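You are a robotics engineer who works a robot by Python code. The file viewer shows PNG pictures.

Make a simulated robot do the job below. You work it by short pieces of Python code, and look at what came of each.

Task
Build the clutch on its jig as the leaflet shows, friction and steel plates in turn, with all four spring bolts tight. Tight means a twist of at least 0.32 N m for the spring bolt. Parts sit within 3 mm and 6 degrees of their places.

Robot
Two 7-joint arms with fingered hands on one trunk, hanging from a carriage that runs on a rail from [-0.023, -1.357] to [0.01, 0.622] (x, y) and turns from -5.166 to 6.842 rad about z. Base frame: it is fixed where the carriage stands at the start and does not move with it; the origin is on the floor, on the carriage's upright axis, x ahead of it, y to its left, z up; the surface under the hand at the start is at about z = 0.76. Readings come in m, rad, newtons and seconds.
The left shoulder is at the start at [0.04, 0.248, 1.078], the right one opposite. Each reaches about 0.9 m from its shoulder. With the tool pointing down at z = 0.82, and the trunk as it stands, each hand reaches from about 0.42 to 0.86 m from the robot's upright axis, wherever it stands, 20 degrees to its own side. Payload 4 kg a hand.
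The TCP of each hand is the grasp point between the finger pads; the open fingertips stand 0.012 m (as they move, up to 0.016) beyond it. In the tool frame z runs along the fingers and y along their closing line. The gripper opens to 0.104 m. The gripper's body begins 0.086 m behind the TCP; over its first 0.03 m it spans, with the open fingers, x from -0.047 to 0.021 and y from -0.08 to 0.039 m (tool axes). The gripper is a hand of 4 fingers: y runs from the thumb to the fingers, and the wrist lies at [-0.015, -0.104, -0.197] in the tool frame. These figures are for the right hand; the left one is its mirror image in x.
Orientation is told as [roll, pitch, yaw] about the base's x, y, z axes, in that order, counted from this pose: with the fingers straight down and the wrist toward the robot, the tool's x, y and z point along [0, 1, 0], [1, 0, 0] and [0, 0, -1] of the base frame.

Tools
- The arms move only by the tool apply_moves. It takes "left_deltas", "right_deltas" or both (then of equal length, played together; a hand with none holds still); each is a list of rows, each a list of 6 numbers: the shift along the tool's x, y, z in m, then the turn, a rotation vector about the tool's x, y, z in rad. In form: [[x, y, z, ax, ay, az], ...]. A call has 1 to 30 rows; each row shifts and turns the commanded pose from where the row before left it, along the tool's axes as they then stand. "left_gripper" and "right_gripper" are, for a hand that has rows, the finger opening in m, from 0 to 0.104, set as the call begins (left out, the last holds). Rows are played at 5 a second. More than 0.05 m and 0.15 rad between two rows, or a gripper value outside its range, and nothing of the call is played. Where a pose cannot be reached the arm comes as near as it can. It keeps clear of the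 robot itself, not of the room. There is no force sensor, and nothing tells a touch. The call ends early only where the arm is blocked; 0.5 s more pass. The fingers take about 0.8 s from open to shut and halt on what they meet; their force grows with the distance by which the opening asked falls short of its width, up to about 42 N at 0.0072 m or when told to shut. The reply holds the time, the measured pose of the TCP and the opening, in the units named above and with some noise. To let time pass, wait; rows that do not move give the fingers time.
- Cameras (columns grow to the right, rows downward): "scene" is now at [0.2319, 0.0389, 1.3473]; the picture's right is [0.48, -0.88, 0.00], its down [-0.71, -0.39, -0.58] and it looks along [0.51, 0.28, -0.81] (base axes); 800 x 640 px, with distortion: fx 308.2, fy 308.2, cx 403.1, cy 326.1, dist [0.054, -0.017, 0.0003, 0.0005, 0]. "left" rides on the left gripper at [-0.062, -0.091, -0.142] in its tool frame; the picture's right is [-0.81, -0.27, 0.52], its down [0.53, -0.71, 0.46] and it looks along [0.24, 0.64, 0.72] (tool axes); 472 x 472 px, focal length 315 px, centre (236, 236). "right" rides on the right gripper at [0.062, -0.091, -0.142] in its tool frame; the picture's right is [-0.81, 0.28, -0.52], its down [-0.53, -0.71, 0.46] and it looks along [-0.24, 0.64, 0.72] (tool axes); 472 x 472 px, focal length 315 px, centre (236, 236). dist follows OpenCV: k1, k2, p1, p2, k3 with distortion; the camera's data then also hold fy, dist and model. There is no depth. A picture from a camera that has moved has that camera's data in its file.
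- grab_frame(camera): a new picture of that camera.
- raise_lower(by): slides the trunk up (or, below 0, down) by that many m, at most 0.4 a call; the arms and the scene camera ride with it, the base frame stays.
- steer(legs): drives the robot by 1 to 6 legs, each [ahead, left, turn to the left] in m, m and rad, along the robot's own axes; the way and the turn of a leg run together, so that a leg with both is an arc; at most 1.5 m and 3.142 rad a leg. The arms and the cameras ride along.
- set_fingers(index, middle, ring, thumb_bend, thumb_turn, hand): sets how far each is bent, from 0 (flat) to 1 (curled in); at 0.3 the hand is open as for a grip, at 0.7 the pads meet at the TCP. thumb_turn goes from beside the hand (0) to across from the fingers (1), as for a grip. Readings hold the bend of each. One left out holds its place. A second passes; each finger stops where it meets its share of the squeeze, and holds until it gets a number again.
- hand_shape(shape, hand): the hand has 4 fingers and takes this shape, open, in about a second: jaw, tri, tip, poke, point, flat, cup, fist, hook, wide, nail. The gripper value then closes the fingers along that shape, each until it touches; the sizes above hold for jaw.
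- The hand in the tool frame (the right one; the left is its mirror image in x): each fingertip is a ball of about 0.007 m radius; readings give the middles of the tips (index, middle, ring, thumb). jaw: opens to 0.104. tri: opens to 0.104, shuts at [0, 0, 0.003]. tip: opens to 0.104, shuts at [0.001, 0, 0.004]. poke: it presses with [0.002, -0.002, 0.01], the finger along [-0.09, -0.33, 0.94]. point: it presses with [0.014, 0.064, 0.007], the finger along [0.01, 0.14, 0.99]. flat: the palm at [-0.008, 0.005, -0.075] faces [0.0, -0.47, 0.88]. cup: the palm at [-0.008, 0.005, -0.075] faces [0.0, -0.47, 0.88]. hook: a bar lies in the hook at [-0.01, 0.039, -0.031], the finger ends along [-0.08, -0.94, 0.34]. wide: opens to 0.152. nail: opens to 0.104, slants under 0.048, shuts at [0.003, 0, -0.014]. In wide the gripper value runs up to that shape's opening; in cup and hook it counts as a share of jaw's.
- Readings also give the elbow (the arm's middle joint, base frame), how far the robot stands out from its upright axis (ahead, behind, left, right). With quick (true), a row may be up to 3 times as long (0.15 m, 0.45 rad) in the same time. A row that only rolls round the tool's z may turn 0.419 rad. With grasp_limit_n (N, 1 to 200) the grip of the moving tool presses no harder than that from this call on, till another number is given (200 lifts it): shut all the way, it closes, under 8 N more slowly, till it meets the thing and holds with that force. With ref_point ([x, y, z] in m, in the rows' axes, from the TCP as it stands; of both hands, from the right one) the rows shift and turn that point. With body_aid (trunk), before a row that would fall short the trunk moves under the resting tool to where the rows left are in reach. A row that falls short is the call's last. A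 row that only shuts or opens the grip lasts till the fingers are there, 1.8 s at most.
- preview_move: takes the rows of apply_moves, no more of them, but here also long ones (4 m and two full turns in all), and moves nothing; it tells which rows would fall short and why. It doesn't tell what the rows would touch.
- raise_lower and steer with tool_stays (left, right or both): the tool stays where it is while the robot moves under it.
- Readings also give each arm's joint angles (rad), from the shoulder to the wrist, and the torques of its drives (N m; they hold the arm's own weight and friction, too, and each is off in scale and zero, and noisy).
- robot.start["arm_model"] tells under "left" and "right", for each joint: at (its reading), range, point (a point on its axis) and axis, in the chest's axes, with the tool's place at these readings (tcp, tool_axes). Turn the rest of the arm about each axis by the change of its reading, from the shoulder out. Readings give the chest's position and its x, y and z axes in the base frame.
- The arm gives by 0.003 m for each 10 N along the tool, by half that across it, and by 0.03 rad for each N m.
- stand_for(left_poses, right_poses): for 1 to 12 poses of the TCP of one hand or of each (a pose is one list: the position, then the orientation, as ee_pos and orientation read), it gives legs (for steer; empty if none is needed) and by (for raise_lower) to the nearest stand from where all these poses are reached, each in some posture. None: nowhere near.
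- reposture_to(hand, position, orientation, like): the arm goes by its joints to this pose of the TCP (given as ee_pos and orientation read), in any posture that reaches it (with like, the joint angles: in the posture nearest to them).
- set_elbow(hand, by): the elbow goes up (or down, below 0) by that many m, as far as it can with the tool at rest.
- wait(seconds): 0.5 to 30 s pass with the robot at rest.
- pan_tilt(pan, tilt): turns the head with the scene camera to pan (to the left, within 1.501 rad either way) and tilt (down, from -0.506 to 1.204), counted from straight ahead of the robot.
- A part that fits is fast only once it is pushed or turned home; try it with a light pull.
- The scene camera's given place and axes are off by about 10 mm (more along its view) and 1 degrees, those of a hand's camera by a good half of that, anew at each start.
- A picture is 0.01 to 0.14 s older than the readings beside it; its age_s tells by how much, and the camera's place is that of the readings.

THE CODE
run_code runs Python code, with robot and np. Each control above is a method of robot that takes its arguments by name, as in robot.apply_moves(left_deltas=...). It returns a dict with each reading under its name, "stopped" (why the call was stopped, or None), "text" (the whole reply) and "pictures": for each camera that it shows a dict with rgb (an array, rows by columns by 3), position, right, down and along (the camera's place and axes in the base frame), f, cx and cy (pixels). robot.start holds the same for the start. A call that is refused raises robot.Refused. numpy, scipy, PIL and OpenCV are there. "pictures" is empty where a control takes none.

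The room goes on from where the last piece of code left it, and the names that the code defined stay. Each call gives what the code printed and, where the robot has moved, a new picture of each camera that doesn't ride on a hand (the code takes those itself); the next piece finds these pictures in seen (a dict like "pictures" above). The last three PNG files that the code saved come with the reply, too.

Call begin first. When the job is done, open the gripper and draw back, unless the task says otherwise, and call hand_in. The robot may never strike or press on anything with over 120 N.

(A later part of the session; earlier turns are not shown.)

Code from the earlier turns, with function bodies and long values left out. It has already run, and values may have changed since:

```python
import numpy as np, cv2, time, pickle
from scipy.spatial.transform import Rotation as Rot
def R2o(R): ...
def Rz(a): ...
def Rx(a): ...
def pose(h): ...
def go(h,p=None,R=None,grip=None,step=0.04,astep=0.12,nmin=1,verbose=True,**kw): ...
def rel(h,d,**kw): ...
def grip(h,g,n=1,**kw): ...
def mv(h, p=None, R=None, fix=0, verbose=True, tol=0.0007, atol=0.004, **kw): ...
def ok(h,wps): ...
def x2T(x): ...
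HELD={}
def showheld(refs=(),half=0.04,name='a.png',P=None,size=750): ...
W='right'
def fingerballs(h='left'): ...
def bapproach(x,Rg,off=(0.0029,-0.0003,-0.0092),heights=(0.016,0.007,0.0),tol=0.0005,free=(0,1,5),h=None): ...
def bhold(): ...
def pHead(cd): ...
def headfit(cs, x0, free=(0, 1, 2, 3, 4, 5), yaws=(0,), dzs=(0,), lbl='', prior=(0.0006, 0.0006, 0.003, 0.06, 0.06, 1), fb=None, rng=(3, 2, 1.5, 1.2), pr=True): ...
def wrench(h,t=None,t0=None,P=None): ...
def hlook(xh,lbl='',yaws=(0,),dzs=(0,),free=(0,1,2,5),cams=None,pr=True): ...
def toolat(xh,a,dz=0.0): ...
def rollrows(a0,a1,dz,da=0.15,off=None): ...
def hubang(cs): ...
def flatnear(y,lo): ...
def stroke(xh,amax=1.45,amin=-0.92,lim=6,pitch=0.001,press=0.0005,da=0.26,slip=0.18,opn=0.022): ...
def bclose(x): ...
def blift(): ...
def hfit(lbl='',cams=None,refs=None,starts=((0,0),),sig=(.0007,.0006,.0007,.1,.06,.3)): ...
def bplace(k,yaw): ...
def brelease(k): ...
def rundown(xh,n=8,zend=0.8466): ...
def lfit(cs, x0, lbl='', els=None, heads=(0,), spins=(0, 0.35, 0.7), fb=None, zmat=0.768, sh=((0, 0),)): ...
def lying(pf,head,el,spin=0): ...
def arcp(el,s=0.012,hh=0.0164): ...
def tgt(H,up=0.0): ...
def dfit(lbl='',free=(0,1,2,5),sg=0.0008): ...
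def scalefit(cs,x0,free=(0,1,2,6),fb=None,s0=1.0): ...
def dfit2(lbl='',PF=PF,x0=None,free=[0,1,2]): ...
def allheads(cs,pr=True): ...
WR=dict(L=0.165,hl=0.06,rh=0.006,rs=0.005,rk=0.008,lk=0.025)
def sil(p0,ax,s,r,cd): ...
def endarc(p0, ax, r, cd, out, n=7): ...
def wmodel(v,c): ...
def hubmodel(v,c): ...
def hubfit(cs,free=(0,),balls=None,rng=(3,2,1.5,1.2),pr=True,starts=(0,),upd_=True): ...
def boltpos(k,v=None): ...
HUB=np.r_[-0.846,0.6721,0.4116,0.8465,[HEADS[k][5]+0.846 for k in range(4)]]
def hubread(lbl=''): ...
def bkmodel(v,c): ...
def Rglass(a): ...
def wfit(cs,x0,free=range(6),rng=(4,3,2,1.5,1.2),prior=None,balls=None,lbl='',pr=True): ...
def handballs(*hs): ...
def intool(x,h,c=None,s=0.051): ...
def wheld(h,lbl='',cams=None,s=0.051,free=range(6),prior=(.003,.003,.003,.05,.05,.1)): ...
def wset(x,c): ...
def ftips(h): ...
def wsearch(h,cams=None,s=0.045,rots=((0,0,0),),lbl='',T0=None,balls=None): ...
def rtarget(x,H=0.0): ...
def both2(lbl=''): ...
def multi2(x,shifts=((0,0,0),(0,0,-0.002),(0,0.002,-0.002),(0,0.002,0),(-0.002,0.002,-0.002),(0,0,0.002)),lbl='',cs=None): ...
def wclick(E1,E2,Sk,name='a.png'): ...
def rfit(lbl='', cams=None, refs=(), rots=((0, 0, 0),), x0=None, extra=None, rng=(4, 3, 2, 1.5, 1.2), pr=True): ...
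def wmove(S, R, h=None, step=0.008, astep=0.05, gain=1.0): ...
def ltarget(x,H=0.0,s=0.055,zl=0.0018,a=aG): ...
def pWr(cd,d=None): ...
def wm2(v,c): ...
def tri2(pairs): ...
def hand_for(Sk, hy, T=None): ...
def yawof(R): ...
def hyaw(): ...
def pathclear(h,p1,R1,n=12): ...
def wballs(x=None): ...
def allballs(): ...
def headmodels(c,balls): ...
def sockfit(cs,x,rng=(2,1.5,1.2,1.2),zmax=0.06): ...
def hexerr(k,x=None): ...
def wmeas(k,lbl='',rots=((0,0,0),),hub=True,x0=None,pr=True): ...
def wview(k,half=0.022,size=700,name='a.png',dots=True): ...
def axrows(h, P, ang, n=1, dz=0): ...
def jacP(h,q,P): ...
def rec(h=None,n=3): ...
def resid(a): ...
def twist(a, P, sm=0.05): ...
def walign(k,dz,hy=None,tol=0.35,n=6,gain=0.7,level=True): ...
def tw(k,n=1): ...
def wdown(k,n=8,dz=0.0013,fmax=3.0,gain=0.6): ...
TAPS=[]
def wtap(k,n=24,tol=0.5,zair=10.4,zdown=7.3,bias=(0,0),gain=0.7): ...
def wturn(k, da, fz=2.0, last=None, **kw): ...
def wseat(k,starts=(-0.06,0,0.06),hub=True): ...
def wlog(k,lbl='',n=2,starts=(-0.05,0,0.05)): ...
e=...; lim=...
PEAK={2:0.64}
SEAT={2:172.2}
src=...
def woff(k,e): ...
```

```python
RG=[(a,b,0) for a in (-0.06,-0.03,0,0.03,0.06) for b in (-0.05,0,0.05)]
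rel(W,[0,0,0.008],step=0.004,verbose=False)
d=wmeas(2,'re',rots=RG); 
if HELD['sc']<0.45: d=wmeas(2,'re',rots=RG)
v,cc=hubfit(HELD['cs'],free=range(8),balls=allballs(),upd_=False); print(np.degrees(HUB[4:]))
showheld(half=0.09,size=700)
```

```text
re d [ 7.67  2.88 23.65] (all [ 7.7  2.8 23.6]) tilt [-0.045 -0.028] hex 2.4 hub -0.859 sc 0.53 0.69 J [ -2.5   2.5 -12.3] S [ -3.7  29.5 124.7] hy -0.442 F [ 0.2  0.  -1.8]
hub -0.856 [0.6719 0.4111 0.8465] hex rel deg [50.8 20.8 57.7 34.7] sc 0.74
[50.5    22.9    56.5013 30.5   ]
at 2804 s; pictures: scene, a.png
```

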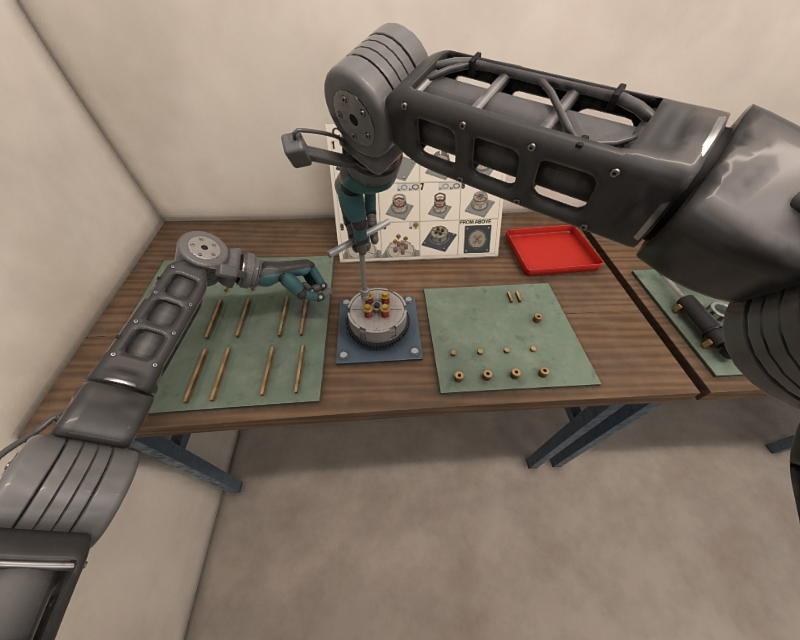

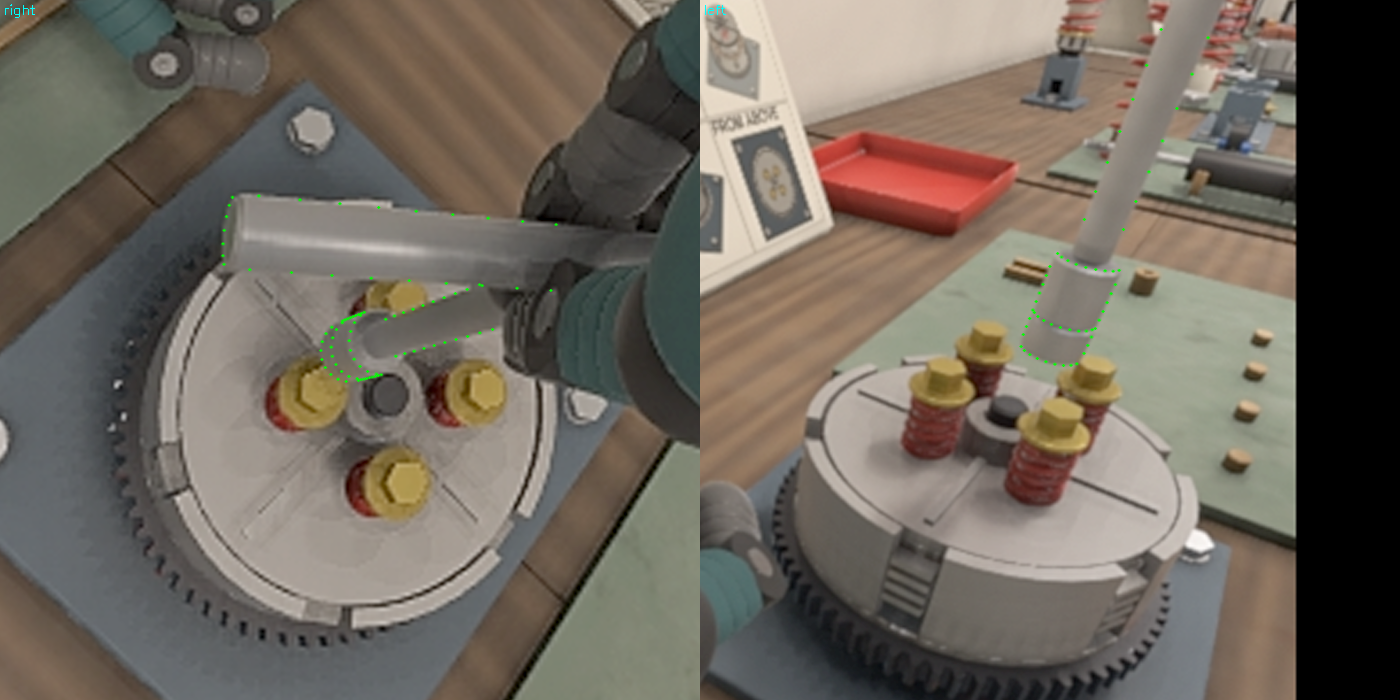

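```python
HUB[4:]=np.radians([50.7,22.0,57.0,32.5])
src='''
def wgoto(k,hyn):
    hy=HUB[0]+HUB[4+k]; hy+=np.round((hyn-hy)/(np.pi/3))*np.pi/3
    p,R=hand_for(boltpos(k)+[0,0,0.024],hy); print('hy %.3f'%hy,R2o(R)); pathclear(W,p,R)
    p0,Ra=pose(W); pm=0.5*(p0+p)+[0,0,0.012]; Rm=Rot.from_matrix([Ra,R]).mean().as_matrix()
    if not ok(W,[(pm,Rm),(p,R)]): return False
    mv(W,pm,Rm,step=0.008,astep=0.06,verbose=False); go(W,p,R,step=0.008,astep=0.06,verbose=False)
    wmeas(k,'hover',rots=RG)
    if HELD['sc']<0.42: wmeas(k,'hover',rots=RG)
    v,cc=hubfit(HELD['cs'],free=range(8),balls=allballs(),upd_=False)
    return HELD['sc']>0.42
def wtap(k,n=30,tol=0.55,zair=10.6,zdown=7.0,bias=(0.15,-0.3),gain=0.7):
    b=np.array(bias,float); d=wmeas(k,'t',pr=False); down=False
    for i in range(n):
        if HELD['sc']<0.42: d=wmeas(k,'re',rots=RG)
        Rw=x2T(HELD['x'])[1]; e=b-d[:2]; w=tw(k); he=hexerr(k)
        print('%2d'%i,'d',np.round(d,2),'tilt',np.round(Rw[:2,2],3),'hex %.1f'%np.degrees(he),'hub %.3f sc %.2f'%(HUB[0],HELD['sc']),'Fz %.1f'%w[2],'<- down' if down else '')
        if down: TAPS.append((k,d.copy(),he,w[2]))
        if HELD['sc']<0.35: print('poor fit'); return False
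        if d[2]<7.4 and np.hypot(*e)<1.0: return True
        down=False
        if d[2]<9.2 and w[2]>1.3 or (d[2]<9 and np.hypot(*e)>=tol): mvv=[0,0,zair-d[2]+0.3*w[2]]; Rn=Rw
        elif np.hypot(*e)<tol and abs(he)<0.03 and d[2]<zair+1.2: mvv=[*(e*0.5),zdown-d[2]]; Rn=Rw; down=True
        else:
            Rn=Rz(yawof(Rw)-he) if (abs(he)>=0.025 or np.hypot(*Rw[:2,2])>=0.03) else Rw
            mvv=[*(e*(gain if np.hypot(*e)<1.5 else 0.9)),(zair-d[2])*0.75]
        wmove(HELD['x'][:3]+np.array(mvv)/1000,Rn,step=0.004); d=wmeas(k,pr=False)
    return False
'''
open('/workdir/runs/start0/lib32.py','a').write(src); exec(src)
if wgoto(0,3.1): print(wtap(0))
wview(0)
```

```text
hy 3.168 [0.0087 0.1943 1.1477]
right ikerr 0.000 zmin 0.972 (end 0.972) clear 0.124 (end 0.130) margin 0.43
hover d [ 0.83  5.   24.43] (all [ 0.8  5.  24.4]) tilt [-0.012 -0.036] hex -1.4 hub -0.854 sc 0.49 0.63 J [ -2.5   2.1 -13.3] S [ -4.   33.7 122.8] hy -0.421 F [-0.3 -0.2 -1.6]
hub -0.855 [0.6719 0.4111 0.8464] hex rel deg [50.  21.  57.5 33.8] sc 0.75
 0 d [ 0.84  4.99 24.4 ] tilt [-0.012 -0.036] hex -1.4 hub -0.854 sc 0.49 Fz 0.3 
 1 d [-1.04 -0.81 15.36] tilt [0.002 0.002] hex -0.0 hub -0.857 sc 0.48 Fz 0.7 
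 2 d [-0.37 -0.45 10.9 ] tilt [0.004 0.005] hex 0.7 hub -0.857 sc 0.49 Fz 0.6 
 3 d [-1.47  0.67  8.6 ] tilt [ 0.015 -0.009] hex 0.0 hub -0.856 sc 0.51 Fz 5.2 <- down
 4 d [-0.76  2.38  9.23] tilt [ 0.009 -0.01 ] hex -0.2 hub -0.859 sc 0.50 Fz -0.6 
 5 d [ 1.32 -0.1  11.26] tilt [ 0.006 -0.012] hex -0.9 hub -0.859 sc 0.47 Fz 0.5 
 6 d [ 0.14  1.14 11.49] tilt [ 0.004 -0.012] hex -1.3 hub -0.858 sc 0.49 Fz -0.3 
 7 d [-0.13 -1.57 10.7 ] tilt [ 0.004 -0.007] hex -0.7 hub -0.856 sc 0.48 Fz -0.0 
 8 d [ 0.76  0.1  10.05] tilt [ 0.003 -0.013] hex -1.4 hub -0.858 sc 0.48 Fz 1.2 
 9 d [ 0.   -1.61 10.4 ] tilt [-0.004  0.007] hex 0.6 hub -0.858 sc 0.50 Fz -0.4 
10 d [-0.25 -0.2  10.95] tilt [ 0.006 -0.   ] hex 0.1 hub -0.858 sc 0.47 Fz -0.0 
11 d [ 1.04 -1.25  8.47] tilt [-0.004  0.012] hex 0.2 hub -0.856 sc 0.50 Fz 3.2 <- down
12 d [ 1.05 -1.02  8.57] tilt [-0.006  0.003] hex -0.1 hub -0.857 sc 0.47 Fz 0.3 
13 d [ 1.51  0.02 12.04] tilt [-0.005 -0.   ] hex -0.6 hub -0.857 sc 0.48 Fz 1.0 
14 d [ 0.19 -1.55 10.32] tilt [-0.002  0.   ] hex -0.2 hub -0.858 sc 0.51 Fz -0.4 
15 d [-0.4  -0.25 10.89] tilt [-0.004  0.003] hex -0.2 hub -0.859 sc 0.47 Fz -0.0 
16 d [0.98 1.17 8.6 ] tilt [-0.009  0.003] hex -0.8 hub -0.856 sc 0.47 Fz 2.2 <- down
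17 d [0.81 0.32 9.58] tilt [-0.008 -0.005] hex -1.2 hub -0.856 sc 0.49 Fz -0.1 
18 d [ 0.09  0.29 10.49] tilt [-0.008 -0.004] hex -1.3 hub -0.858 sc 0.49 Fz -0.0 
19 d [ 0.05  0.56 10.58] tilt [-0.007 -0.004] hex -1.1 hub -0.857 sc 0.50 Fz 0.5 
20 d [ 0.64 -0.84 10.3 ] tilt [-0.006 -0.002] hex -0.7 hub -0.854 sc 0.50 Fz -0.0 
21 d [ 0.54 -0.6  10.32] tilt [-0.007 -0.001] hex -0.6 hub -0.855 sc 0.47 Fz -0.0 
22 d [0.4  1.43 8.35] tilt [-0.006 -0.01 ] hex -1.3 hub -0.854 sc 0.48 Fz 3.8 <- down
23 d [ 0.66  0.26 10.43] tilt [-0.005 -0.009] hex -0.8 hub -0.856 sc 0.47 Fz -0.3 
24 d [-0.11  0.01 11.15] tilt [-0.005 -0.008] hex -1.1 hub -0.854 sc 0.48 Fz 0.2 
25 d [0.36 0.54 6.37] tilt [-0.003 -0.009] hex -1.4 hub -0.858 sc 0.48 Fz -0.8 <- down
True
at 2822 s; pictures: scene, a.png
```

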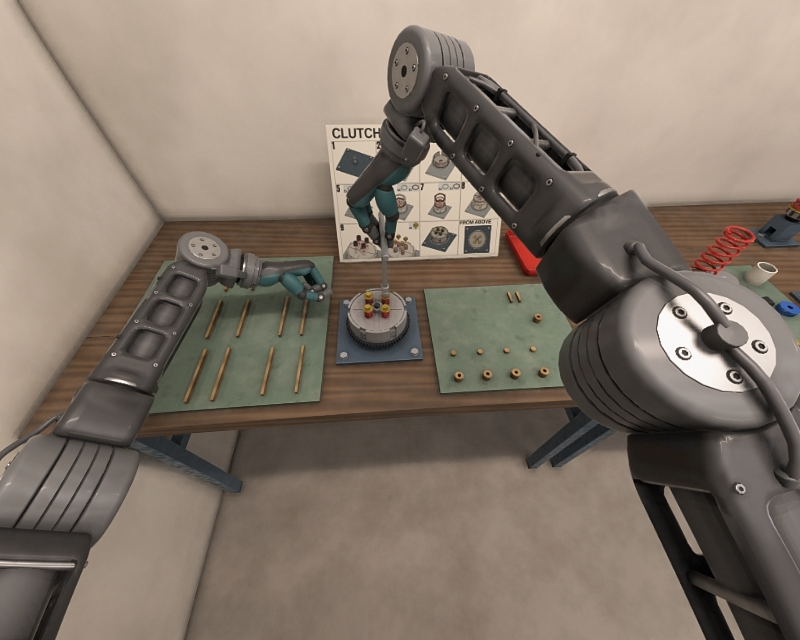

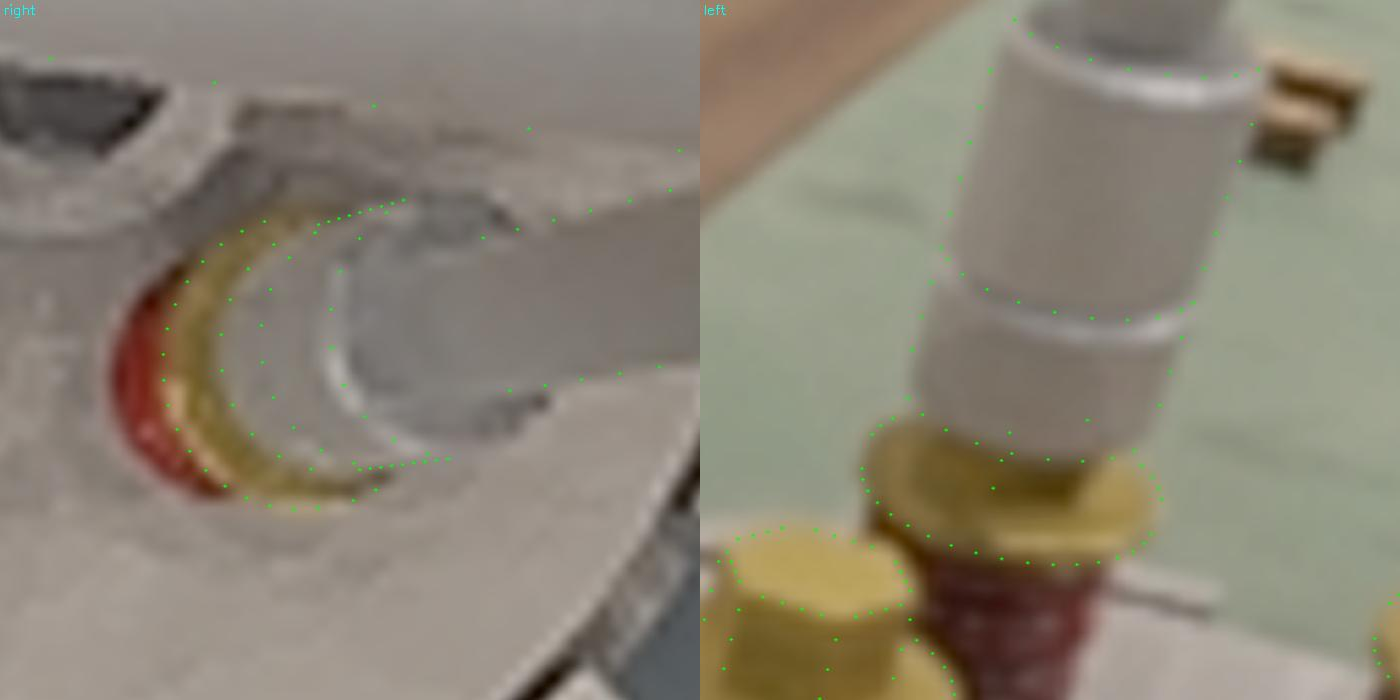

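```python
src='''
def wtighten(k,goal=0.55,n=26,lim=9):
    e=wlog(k,'t')
    for i in range(n):
        if e['M']>goal or HELD['sc']<0.33 or e['th']<-0.85 or e['d'][2]>4: break
        if e['M']>0.13 and lim==9: lim=18; grip(W,0.0,n=2,grasp_limit_n=lim,verbose=False)
        wturn(k,-0.07 if e['M']<0.2 else (-0.04 if e['M']<0.42 else -0.025),last=e); e=wlog(k,'t%d'%i,starts=(-0.03,0.01,0.04,0.08))
    return e
'''
open('/workdir/runs/start0/lib32.py','a').write(src); exec(src)
if wdown(0,n=6,dz=0.0016,gain=0.0):
    e=wtighten(0)
showheld(half=0.09,size=700)
```

```text
dn0 d [0.08 0.53 4.65] (all [0.1 0.5 4.6]) tilt [-0.002 -0.007] hex -0.8 hub -0.858 sc 0.51 0.65 J [ -2.9   1.9 -13.2] S [ -2.6  36.7 122.1] hy -0.379 F [-0.4 -0.6 -1.3]
      w [-0.01 -0.52  0.83 -0.01 -0.    0.02]
dn1 d [-0.12  0.22  2.86] (all [-0.2  0.2  2.9]) tilt [ 0.006 -0.015] hex -1.1 hub -0.857 sc 0.48 0.63 J [ -4.1   2.2 -13.2] S [ -2.3  37.7 121.9] hy -0.378 F [-0.3 -0.6 -1.6]
      w [ 0.05 -0.46  0.41 -0.01 -0.   -0.03]
dn2 d [-0.15  0.2   2.12] (all [-0.2  0.2  2.1]) tilt [ 0.004 -0.015] hex -1.2 hub -0.853 sc 0.50 0.66 J [ -3.6   1.9 -13.6] S [ -2.1  37.3 121.5] hy -0.380 F [-0.5 -0.3  0.2]
      w [-0.09 -0.36  2.46 -0.01 -0.    0.03]
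t M 0.00 F [ 0.  -0.2  2.6] hub -0.854 handle-hub -130.4 in tool -0.379 J [ -2.4   1.6 -13.5] dz 2.1 tilt [-0.007 -0.013] sc 0.52 [ 1.5  3.8  9.4 -4.5]
t0 M 0.02 F [ 0.2 -0.3  1.5] hub -0.856 handle-hub 226.3 in tool -0.387 J [ -2.4   1.8 -13.1] dz 2.1 tilt [-0.01  -0.009] sc 0.53 [ 1.5  3.8 10.4 -4.5]
t1 M 0.06 F [ 0.1 -0.   3.8] hub -0.856 handle-hub 224.8 in tool -0.430 J [ -3.4   1.9 -13.8] dz 2.0 tilt [ 0.    -0.006] sc 0.52 [ 1.5  3.1 11.7 -5.3]
t2 M 0.11 F [-0.1 -0.1 -0.3] hub -0.857 handle-hub 222.4 in tool -0.452 J [ -2.7   1.7 -13.4] dz 2.0 tilt [-0.004 -0.005] sc 0.47 [ 1.5  3.1 11.7 -5.3]
t3 M 0.17 F [-0.1  0.3 -1.3] hub -0.861 handle-hub 219.8 in tool -0.475 J [ -2.6   1.9 -12.6] dz 1.9 tilt [-0.007 -0.003] sc 0.46 [ 1.5  3.1 12.4 -5.3]
t4 M 0.27 F [ 0.6 -0.1 -1.3] hub -0.863 handle-hub 217.9 in tool -0.509 J [ -3.2   2.3 -14. ] dz 2.2 tilt [-0.001 -0.007] sc 0.44 [-0.8  2.9 12.5 -4.1]
t5 M 0.30 F [0.  0.1 1.1] hub -0.859 handle-hub 216.1 in tool -0.519 J [ -3.3   2.5 -13.8] dz 1.9 tilt [ 0.002 -0.006] sc 0.46 [-0.8  2.9 13.5 -3.3]
t6 M 0.25 F [-0.2 -0.   2.1] hub -0.860 handle-hub 215.5 in tool -0.545 J [ -2.3   2.2 -14.2] dz 1.8 tilt [-0.006 -0.   ] sc 0.45 [-0.8  2.9 13.5 -3.3]
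t7 M 0.35 F [-0.2  0.1  1.3] hub -0.863 handle-hub 214.1 in tool -0.554 J [ -3.5   2.4 -15. ] dz 1.9 tilt [ 0.005 -0.004] sc 0.43 [-0.8  3.1 12.7 -3.3]
t8 M 0.33 F [-0.5 -0.   4.1] hub -0.861 handle-hub 212.6 in tool -0.575 J [ -3.    2.2 -15. ] dz 1.9 tilt [ 0.005 -0.004] sc 0.40 [-0.8  3.1 13.2 -3.3]
t9 M 0.36 F [-0.4 -0.5  2.6] hub -0.861 handle-hub 211.1 in tool -0.586 J [ -1.8   1.7 -14.7] dz 2.0 tilt [-0.008  0.003] sc 0.45 [-0.8  2.6 14.2 -3.3]
t10 M 0.41 F [-1.4 -0.   2.3] hub -0.864 handle-hub 209.8 in tool -0.597 J [ -1.7   1.6 -15. ] dz 2.0 tilt [-0.003  0.002] sc 0.46 [-0.8  2.6 14.2 -3.3]
t11 M 0.50 F [-1.7  0.1  2.8] hub -0.862 handle-hub 207.6 in tool -0.603 J [ -1.5   1.4 -15. ] dz 2.0 tilt [-0.004  0.002] sc 0.44 [-1.6  2.6 14.3 -4. ]
t12 M 0.55 F [-1.8  0.1  2.7] hub -0.864 handle-hub 206.5 in tool -0.601 J [ -1.7   1.3 -14.9] dz 2.0 tilt [-0.003  0.   ] sc 0.43 [-1.6  2.6 14.3 -4. ]
at 2840 s; pictures: scene, a.png
```

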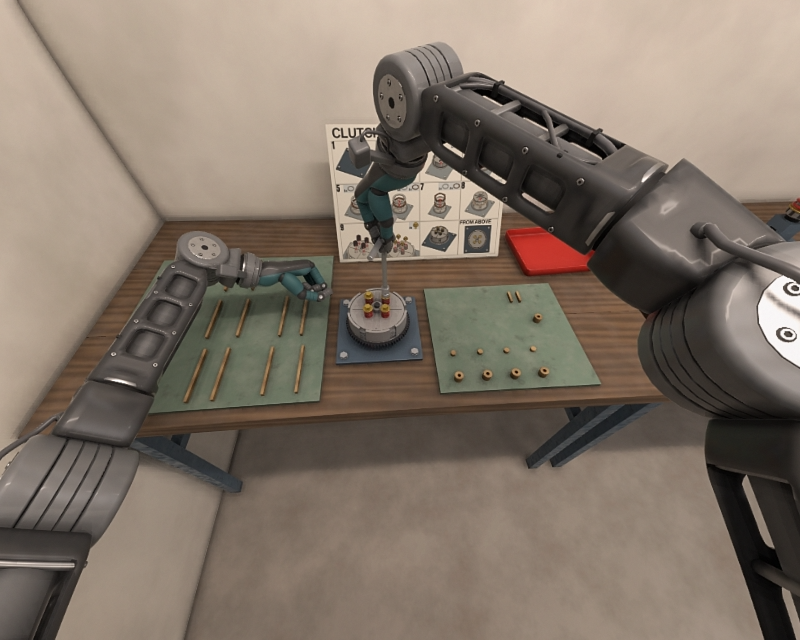

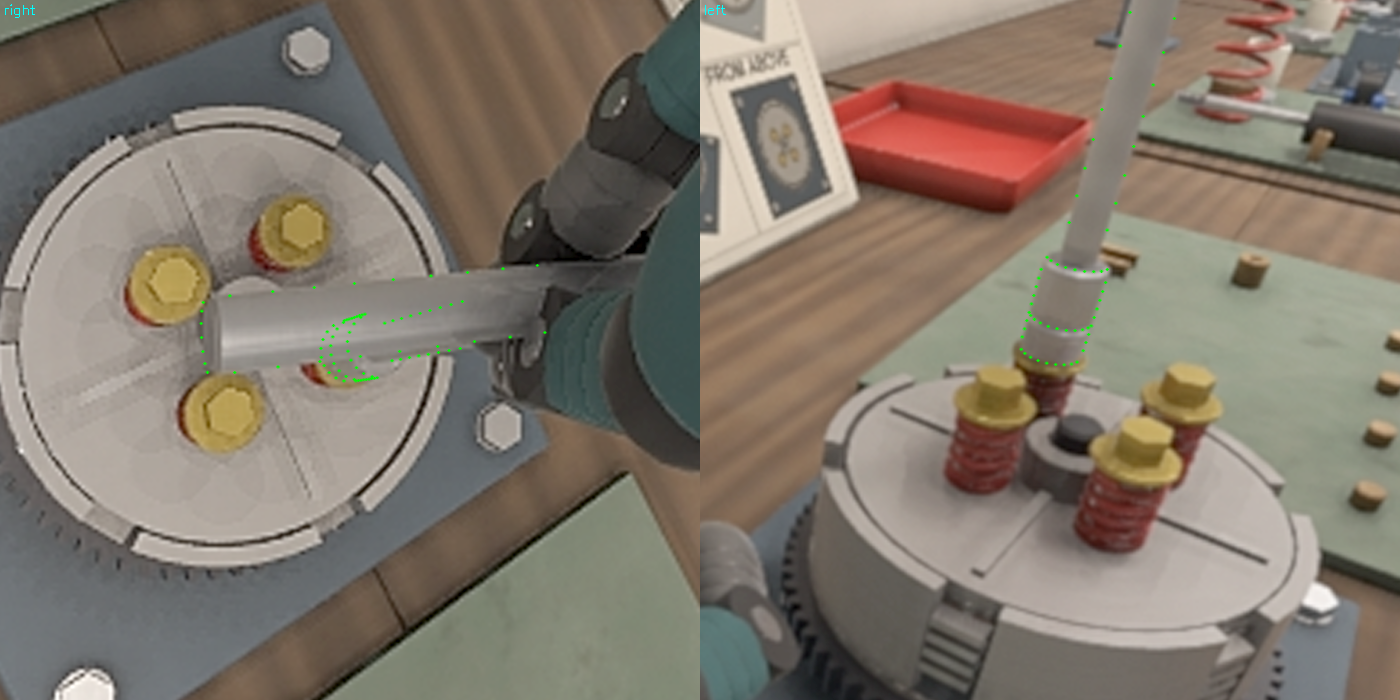

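```python
PEAK[0]=e['M']; SEAT[0]=206.5
a=rec(n=4); print('averaged',np.round(twist(a,boltpos(0)+[0,0,0.005])[0],2))
src='''
pWr0=pWr
def pWr(cd,d=None):
    P,T=pWr0(cd,d); L=WR['L']; low=P[:,2]<L-0.012
    if cd[2]>L+0.01:
        s=(L-P[:,2])/(cd[2]-P[:,2]); X=P+(cd-P)*s[:,None]; v=cd-P; cs_=np.abs(v[:,2])/np.hypot(v[:,1],v[:,2])
        hid=low&(np.abs(X[:,0])<WR['hl']+0.004)&(np.abs(X[:,1])*cs_<WR['rh']+0.0009); P,T=P[~hid],T[~hid]
    return P,T
def woff(k,e):
    seat=e['hy']-e['hub']; wrap=lambda a:(a+np.pi)%(2*np.pi)-np.pi
    for i in range(3):
        wturn(k,0.05,last=e); e=wlog(k,'u%d'%i,starts=(-0.07,-0.04,-0.02,0.0))
        if e['M']<0.25: break
    grip(W,0.0,n=2,grasp_limit_n=9,verbose=False); e=wlog(k,'g9',starts=(-0.06,-0.03,0,0.03))
    for i in range(9):
        if HELD['sc']<0.35: print('poor fit'); return False
        if wrap(e['hy']-e['hub']-seat)>np.radians(3.0) and e['M']<0.1 or e['M']<-0.08: break
        wturn(k,0.05,last=e,fz=1.0); e=wlog(k,'v%d'%i,starts=(-0.06,-0.03,0.0,0.03))
    HUB[4+k]=(seat+np.radians(4.3))%(np.pi/3)
    for i in range(7):
        p,R=x2T(HELD['x']); wmove(p+[0,0,0.003 if i<3 else 0.005],R,step=0.003); d=wmeas(k,'lift',rots=((0,0,0),(0,0,.04),(0,0,-.04)))
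        if HELD['sc']<0.42: d=wmeas(k,'re',rots=RG)
        if tw(k)[2]<-4: print('sticks'); return False
        if d[2]>18: break
    return True
'''
open('/workdir/runs/start0/lib32.py','a').write(src); exec(src)
print(woff(0,e)); print(ftips(W)); v,cc=hubfit(HELD['cs'],free=range(8),balls=allballs(),upd_=False); print(np.degrees(HUB[4:])); showheld(half=0.09,size=700)
```

```text
averaged [-1.76  0.15  2.79 -0.01 -0.01  0.52]
u0 M 0.39 F [-1.4  0.2 -0.4] hub -0.862 handle-hub 206.6 in tool -0.568 J [ -2.9   2.4 -14.9] dz 1.8 tilt [ 0.007 -0.007] sc 0.42 [-1.   2.6 13.6 -4.2]
u1 M 0.22 F [-1.6 -0.6  1.9] hub -0.860 handle-hub 207.8 in tool -0.543 J [ -1.2   2.1 -14.7] dz 1.9 tilt [-0.001  0.009] sc 0.46 [-0.4  2.6 13.3 -4. ]
g9 M 0.20 F [-1.  -0.5  0.6] hub -0.862 handle-hub 207.5 in tool -0.538 J [ -0.5   1.8 -15.5] dz 1.9 tilt [-0.002  0.009] sc 0.48 [-0.3  2.7 13.3 -4.1]
v0 M 0.08 F [-1.   0.3  2.1] hub -0.856 handle-hub 207.3 in tool -0.500 J [ -2.8   2.6 -15. ] dz 1.8 tilt [ 0.01  -0.008] sc 0.47 [-0.7  2.7 12.9 -4.1]
v1 M 0.03 F [-0.6 -0.3 -0.1] hub -0.861 handle-hub 208.6 in tool -0.458 J [ -1.7   2.3 -15.1] dz 2.1 tilt [-0.005  0.001] sc 0.52 [ 1.2  2.7 11.8 -4.2]
v2 M 0.01 F [-0.3 -0.6  0.5] hub -0.857 handle-hub 210.7 in tool -0.453 J [ -1.8   2.5 -15.3] dz 1.9 tilt [-0.002  0.003] sc 0.51 [ 0.8  2.7 11.7 -3.3]
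lift d [0.26 0.17 4.09] (all [0.3 0.2 4.1]) tilt [ 0.003 -0.004] hex -1.7 hub -0.855 sc 0.55 0.68 J [ -2.1   2.3 -15.5] S [ -2.5  35.8 120.2] hy -0.429 F [-1.2 -0.7 -3. ]
lift d [4.3  3.46 8.41] (all [4.  3.6 8.7]) tilt [-0.02  -0.029] hex -3.3 hub -0.854 sc 0.27 0.27 J [ -2.5   2.6 -14.1] S [ -2.4  40.2 120.5] hy -0.399 F [-0.7 -0.5 -1. ]
re d [ 7.46 10.14 10.42] (all [ 7.5 10.1 10.4]) tilt [-0.046 -0.077] hex -3.3 hub -0.853 sc 0.49 0.63 J [ -2.3   2.1 -15.1] S [ -0.2  46.7 117.3] hy -0.399 F [-0.7 -0.5 -1. ]
lift d [ 7.76  9.4  11.74] (all [ 7.7  9.4 11.8]) tilt [-0.049 -0.068] hex -3.6 hub -0.850 sc 0.47 0.62 J [ -2.4   2.3 -14.8] S [ -1.4  46.2 117.8] hy -0.395 F [ 0.   0.  -1.7]
lift d [ 7.41  9.17 16.31] (all [ 7.4  9.1 16.3]) tilt [-0.051 -0.066] hex -3.5 hub -0.852 sc 0.48 0.64 J [ -2.3   2.2 -14.9] S [ -1.5  46.1 117.7] hy -0.395 F [-0.   0.  -2.2]
lift d [ 6.7   9.14 20.74] (all [ 6.7  9.1 20.8]) tilt [-0.048 -0.066] hex -3.7 hub -0.850 sc 0.49 0.63 J [ -2.3   2.  -15.1] S [ -1.5  45.9 117.5] hy -0.394 F [-0.2 -0.2 -2.1]
True
[[5.3, 0.8, 2.1], [-12.1, 2.8, 4.2], [-27.1, 9.9, -0.1], [-2.5, -3.7, 2.5]]
hub -0.851 [0.6719 0.4111 0.8464] hex rel deg [30.5 21.5 52.  34.3] sc 0.73
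[30.8026 22.     57.     32.5   ]
at 2853 s; pictures: scene, a.png
```

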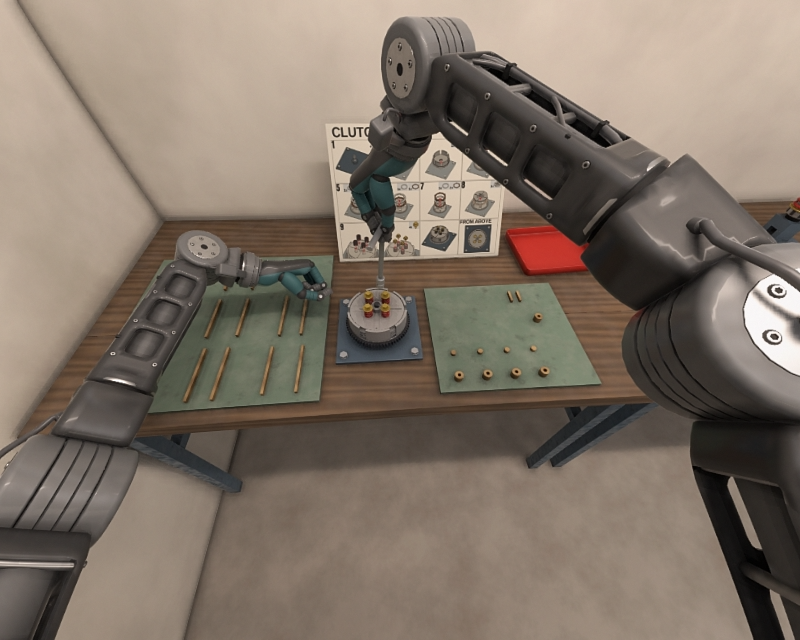

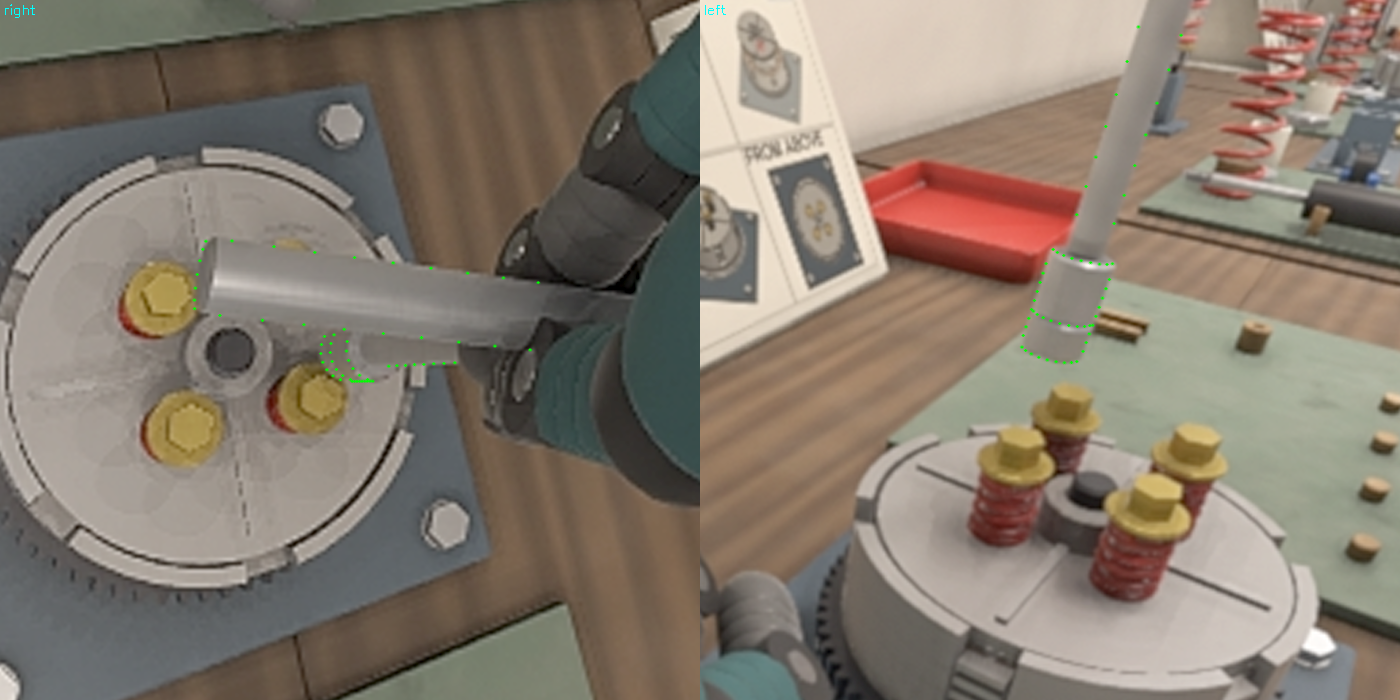

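```python
HUB[4:]=np.radians([30.7,21.7,56.5,33.3])
if wgoto(1,2.8): print(wtap(1,bias=(0.0,0.05)))
wview(1)
```

```text
hy 2.671 [-0.0065  0.3198  0.687 ]
right ikerr 0.012 zmin 0.963 (end 0.965) clear 0.108 (end 0.108) margin 0.15
right hand would fall short: row 2 (row 2: the arm is stretched; short by 0.009 m and 0.035 rad; the last pose is in reach with the trunk moved by 0.05 m; with body_aid the robot looks for a place from which the rows are in reach)
at 2853 s; pictures: scene, a.png
```

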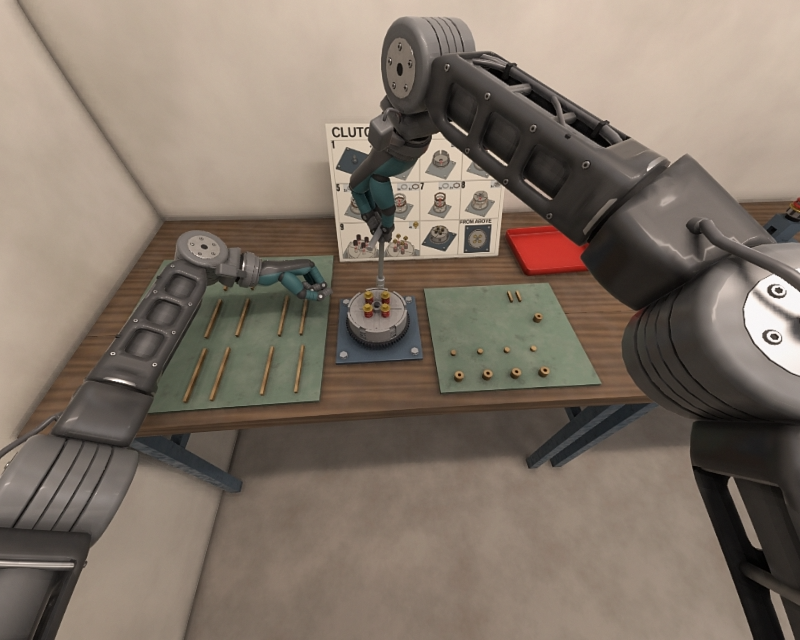

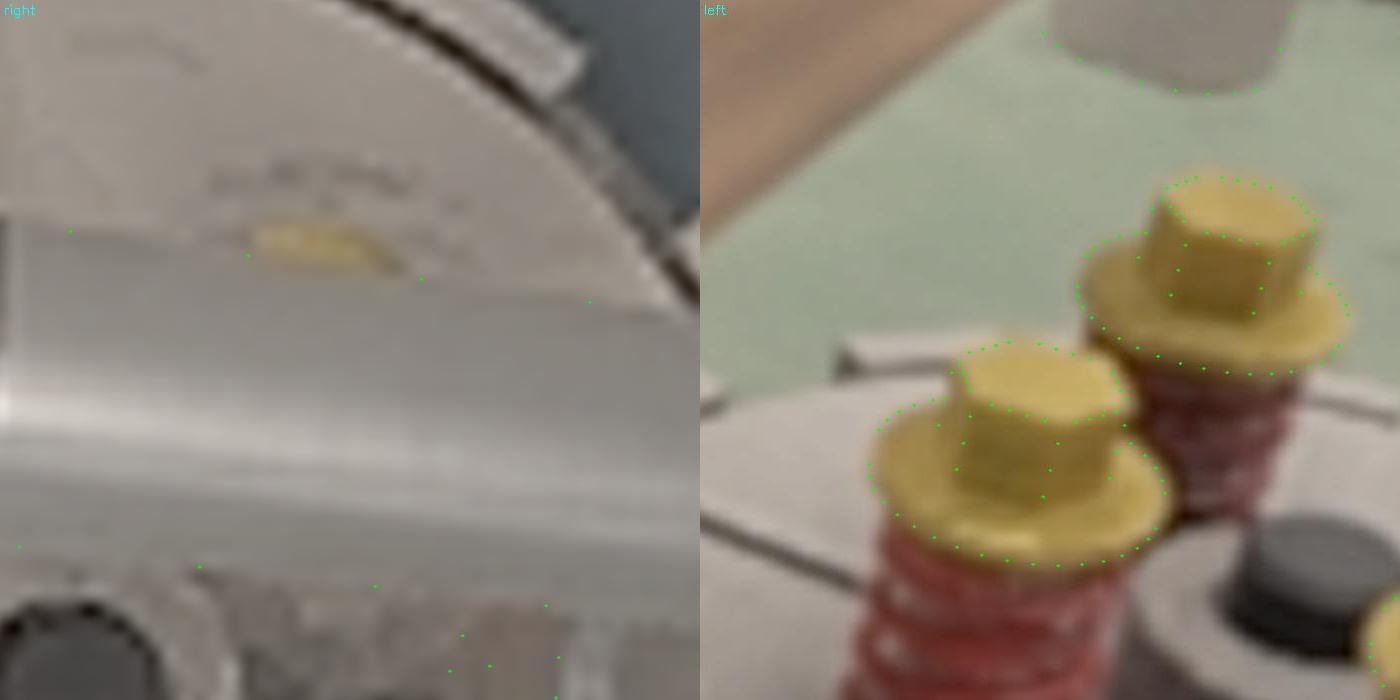

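```python
if wgoto(3,2.9): print(wtap(3,bias=(0.0,0.0)))
wview(3)
```

```text
hy 2.873 [-0.0065  0.3198  0.8895]
right ikerr 0.000 zmin 0.963 (end 0.965) clear 0.126 (end 0.134) margin 0.49
hover d [ 0.98 -0.55 26.01] (all [ 1.1 -0.6 26. ]) tilt [0.001 0.004] hex -0.2 hub -0.853 sc 0.44 0.59 J [ -2.5   2.1 -14.6] S [ -1.4  46.4 117.8] hy -0.384 F [-0.1  0.  -2.3]
hub -0.853 [0.6719 0.4111 0.8464] hex rel deg [30.1 23.6 54.7 30.6] sc 0.74
 0 d [ 0.97 -0.49 26.03] tilt [0.002 0.003] hex -0.3 hub -0.853 sc 0.44 Fz -0.5 
 1 d [-0.51 -1.39 11.02] tilt [0.013 0.012] hex -1.2 hub -0.852 sc 0.45 Fz -0.4 
 2 d [-2.8  -0.46  9.46] tilt [0.018 0.008] hex -3.2 hub -0.851 sc 0.42 Fz -0.6 
re d [-0.21 12.62 14.68] (all [-0.2 12.6 14.7]) tilt [ 0.004 -0.081] hex 2.3 hub -0.854 sc 0.46 0.69 J [ -2.3   2.3 -15.4] S [  7.   52.9 114.5] hy -0.382 F [ 0.2 -0.6 -1. ]
 3 d [-0.21 12.62 14.68] tilt [ 0.004 -0.081] hex 2.3 hub -0.854 sc 0.46 Fz 0.9 
 4 d [ 0.14  2.   12.03] tilt [-0.002 -0.004] hex -0.2 hub -0.852 sc 0.46 Fz -0.2 
 5 d [ 0.43 -0.74 11.23] tilt [-0.001 -0.008] hex -0.4 hub -0.852 sc 0.48 Fz 0.6 
 6 d [ 0.56  0.19 11.46] tilt [-0.002 -0.006] hex -0.3 hub -0.853 sc 0.47 Fz 0.5 
 7 d [-0.83 -0.24 10.  ] tilt [-0.004 -0.002] hex -0.6 hub -0.852 sc 0.46 Fz -0.3 
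 8 d [-0.49 -0.43 10.1 ] tilt [-0.004 -0.001] hex -0.8 hub -0.852 sc 0.48 Fz -0.4 
 9 d [-0.65  1.3  11.8 ] tilt [-0.007 -0.005] hex -1.2 hub -0.850 sc 0.45 Fz -0.2 
10 d [ 1.25 -0.75 10.18] tilt [-0.005 -0.002] hex -1.1 hub -0.851 sc 0.47 Fz 0.1 
11 d [ 0.03  0.98 10.84] tilt [-0.006 -0.007] hex -1.2 hub -0.851 sc 0.44 Fz 0.5 
12 d [-0.35 -0.47 10.01] tilt [-0.004 -0.004] hex -0.8 hub -0.853 sc 0.48 Fz -0.1 
13 d [ 0.93 -0.79 11.66] tilt [-0.006 -0.002] hex -0.8 hub -0.854 sc 0.47 Fz 0.2 
14 d [ 0.31 -0.6  10.11] tilt [-0.004 -0.002] hex -0.7 hub -0.854 sc 0.48 Fz 0.5 
15 d [-0.75  1.23 10.63] tilt [-0.005 -0.004] hex -1.0 hub -0.851 sc 0.45 Fz -0.9 
16 d [-0.43 -1.16 10.57] tilt [-0.004 -0.002] hex -0.9 hub -0.853 sc 0.47 Fz -0.1 
17 d [ 0.94  1.26 11.32] tilt [-0.005 -0.005] hex -1.1 hub -0.850 sc 0.44 Fz 0.3 
18 d [-0.54 -0.81 10.19] tilt [-0.004 -0.002] hex -1.1 hub -0.850 sc 0.48 Fz 0.7 
19 d [0.3  0.24 9.99] tilt [-0.004 -0.   ] hex -1.0 hub -0.849 sc 0.46 Fz 0.8 
20 d [-0.   -0.23  7.71] tilt [-0.004  0.003] hex -0.8 hub -0.851 sc 0.44 Fz 0.6 <- down
21 d [-0.02 -0.62  6.79] tilt [-0.005  0.001] hex -0.9 hub -0.852 sc 0.48 Fz 0.8 <- down
True
at 2867 s; pictures: scene, a.png
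```

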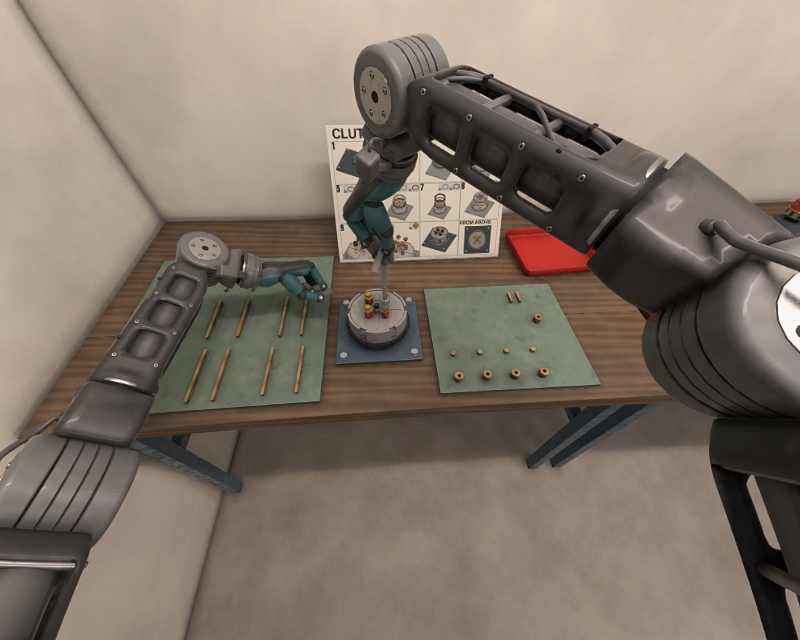

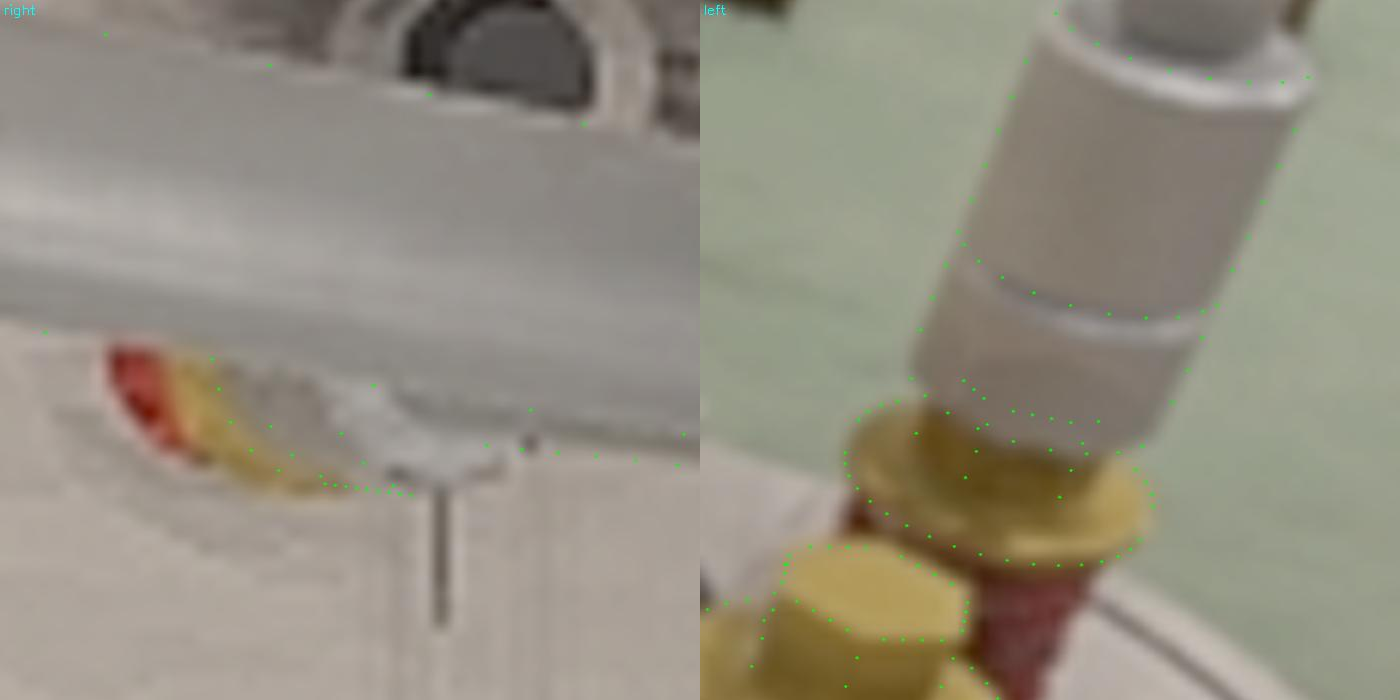

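```python
if wdown(3,n=6,dz=0.0016,gain=0.0):
    e=wlog(3,'seated')
    grip(W,0.008,n=2,verbose=False); e=wlog(3,'g8'); print(ftips(W))
    grip(W,0.024,n=2,verbose=False); e=wlog(3,'g24'); print(ftips(W))
showheld(half=0.09,size=700)
```

```text
dn0 d [ 0.16 -0.77  4.7 ] (all [ 0.1 -0.8  4.7]) tilt [-0.003  0.007] hex -0.6 hub -0.852 sc 0.48 0.65 J [ -2.1   2.5 -15.6] S [  6.6  52.4 114.6] hy -0.372 F [-0.8 -0.2 -1.7]
      w [-0.26 -0.09  0.21 -0.01 -0.    0.04]
dn1 d [ 0.09 -0.36  3.04] (all [ 0.1 -0.4  3. ]) tilt [-0.002  0.008] hex -0.7 hub -0.853 sc 0.48 0.64 J [ -2.1   2.3 -15.8] S [  6.5  51.9 114.5] hy -0.370 F [-0.5 -0.2 -1.2]
      w [-0.04 -0.15  0.65 -0.    0.    0.06]
dn2 d [ 0.07 -1.03  1.4 ] (all [ 0.  -0.9  1.4]) tilt [-0.007  0.009] hex -1.2 hub -0.852 sc 0.47 0.62 J [ -2.1   2.  -15.9] S [  5.8  51.7 114.4] hy -0.361 F [-0.1 -0.1  1.5]
      w [ 0.04 -0.13  3.62 -0.   -0.    0.02]
at 2869 s; pictures: scene, a.png
```

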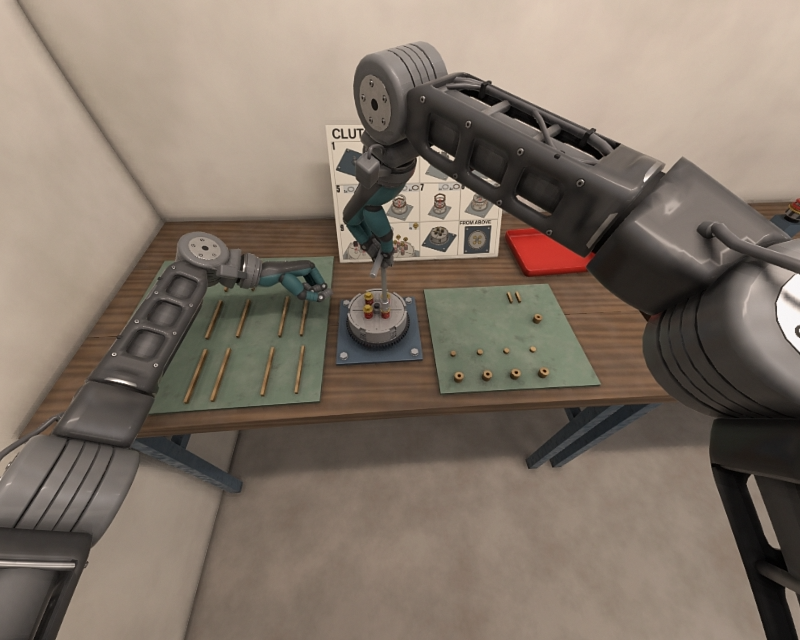

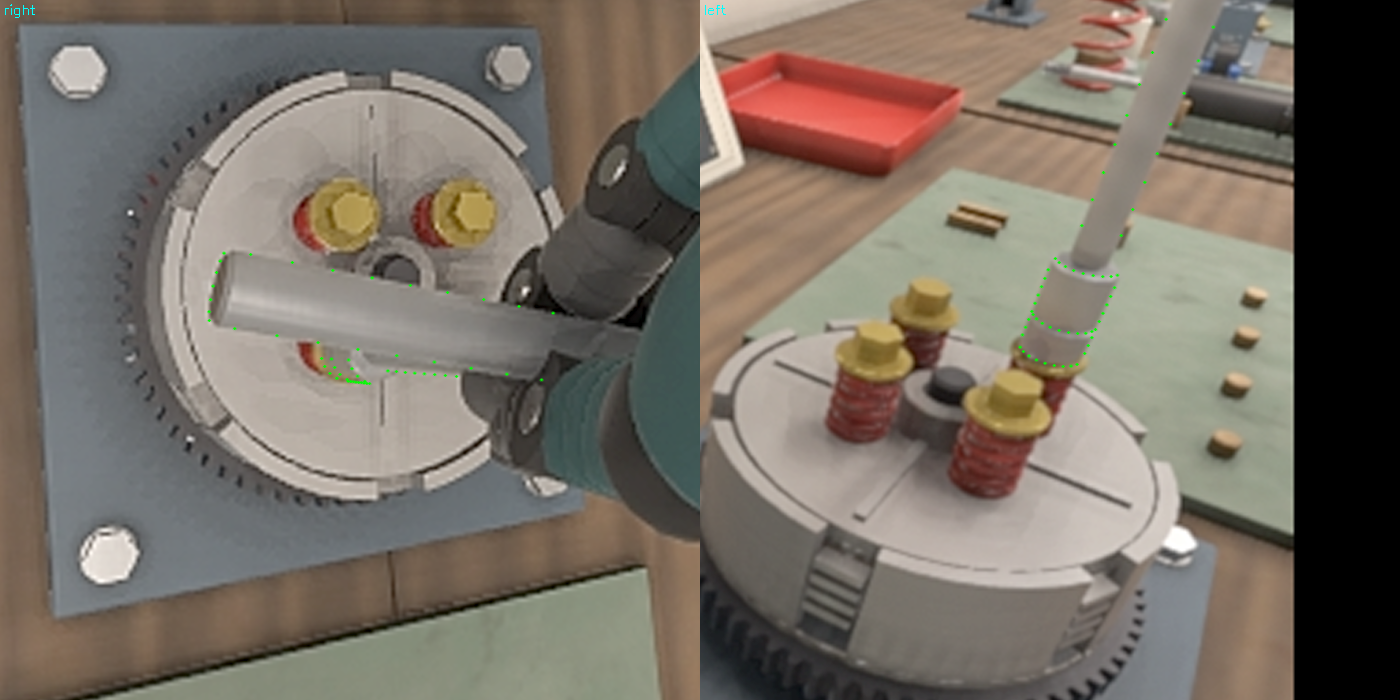

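```python
e=wlog(3,'seated')
grip(W,0.008,n=2,verbose=False); e=wlog(3,'g8'); print(ftips(W))
if e['d'][2]<3 and HELD['sc']>0.35:
    grip(W,0.024,n=2,verbose=False); e=wlog(3,'g24'); print(ftips(W))
showheld(half=0.09,size=700)
```

```text
seated M -0.00 F [ 0.1 -0.1  3.7] hub -0.852 handle-hub 212.1 in tool -0.361 J [ -2.1   1.9 -16.3] dz 1.8 tilt [-0.008  0.005] sc 0.46 [-0.3  3.   8.8 -3.2]
g8 M 0.07 F [-1.2 -0.4  4.5] hub -0.854 handle-hub 210.5 in tool -0.341 J [ -6.2   5.8 -17.6] dz 1.9 tilt [0.026 0.009] sc 0.35 [ 10.9  11.3  11.2 -12.3]
[[6.0, 10.9, 3.9], [-11.4, 11.3, 5.7], [-26.8, 11.2, 0.3], [-0.8, -12.3, 3.1]]
g24 M 0.08 F [-2.1 -1.1  7. ] hub -0.854 handle-hub 214.9 in tool -0.429 J [-11.1  11.4 -17.7] dz 1.9 tilt [0.075 0.019] sc 0.41 [ 20.   19.6  20.3 -20. ]
[[5.8, 20.0, 5.0], [-11.1, 19.6, 4.3], [-26.8, 20.3, 0.1], [0.3, -20.0, 3.2]]
at 2874 s; pictures: scene, a.png
```

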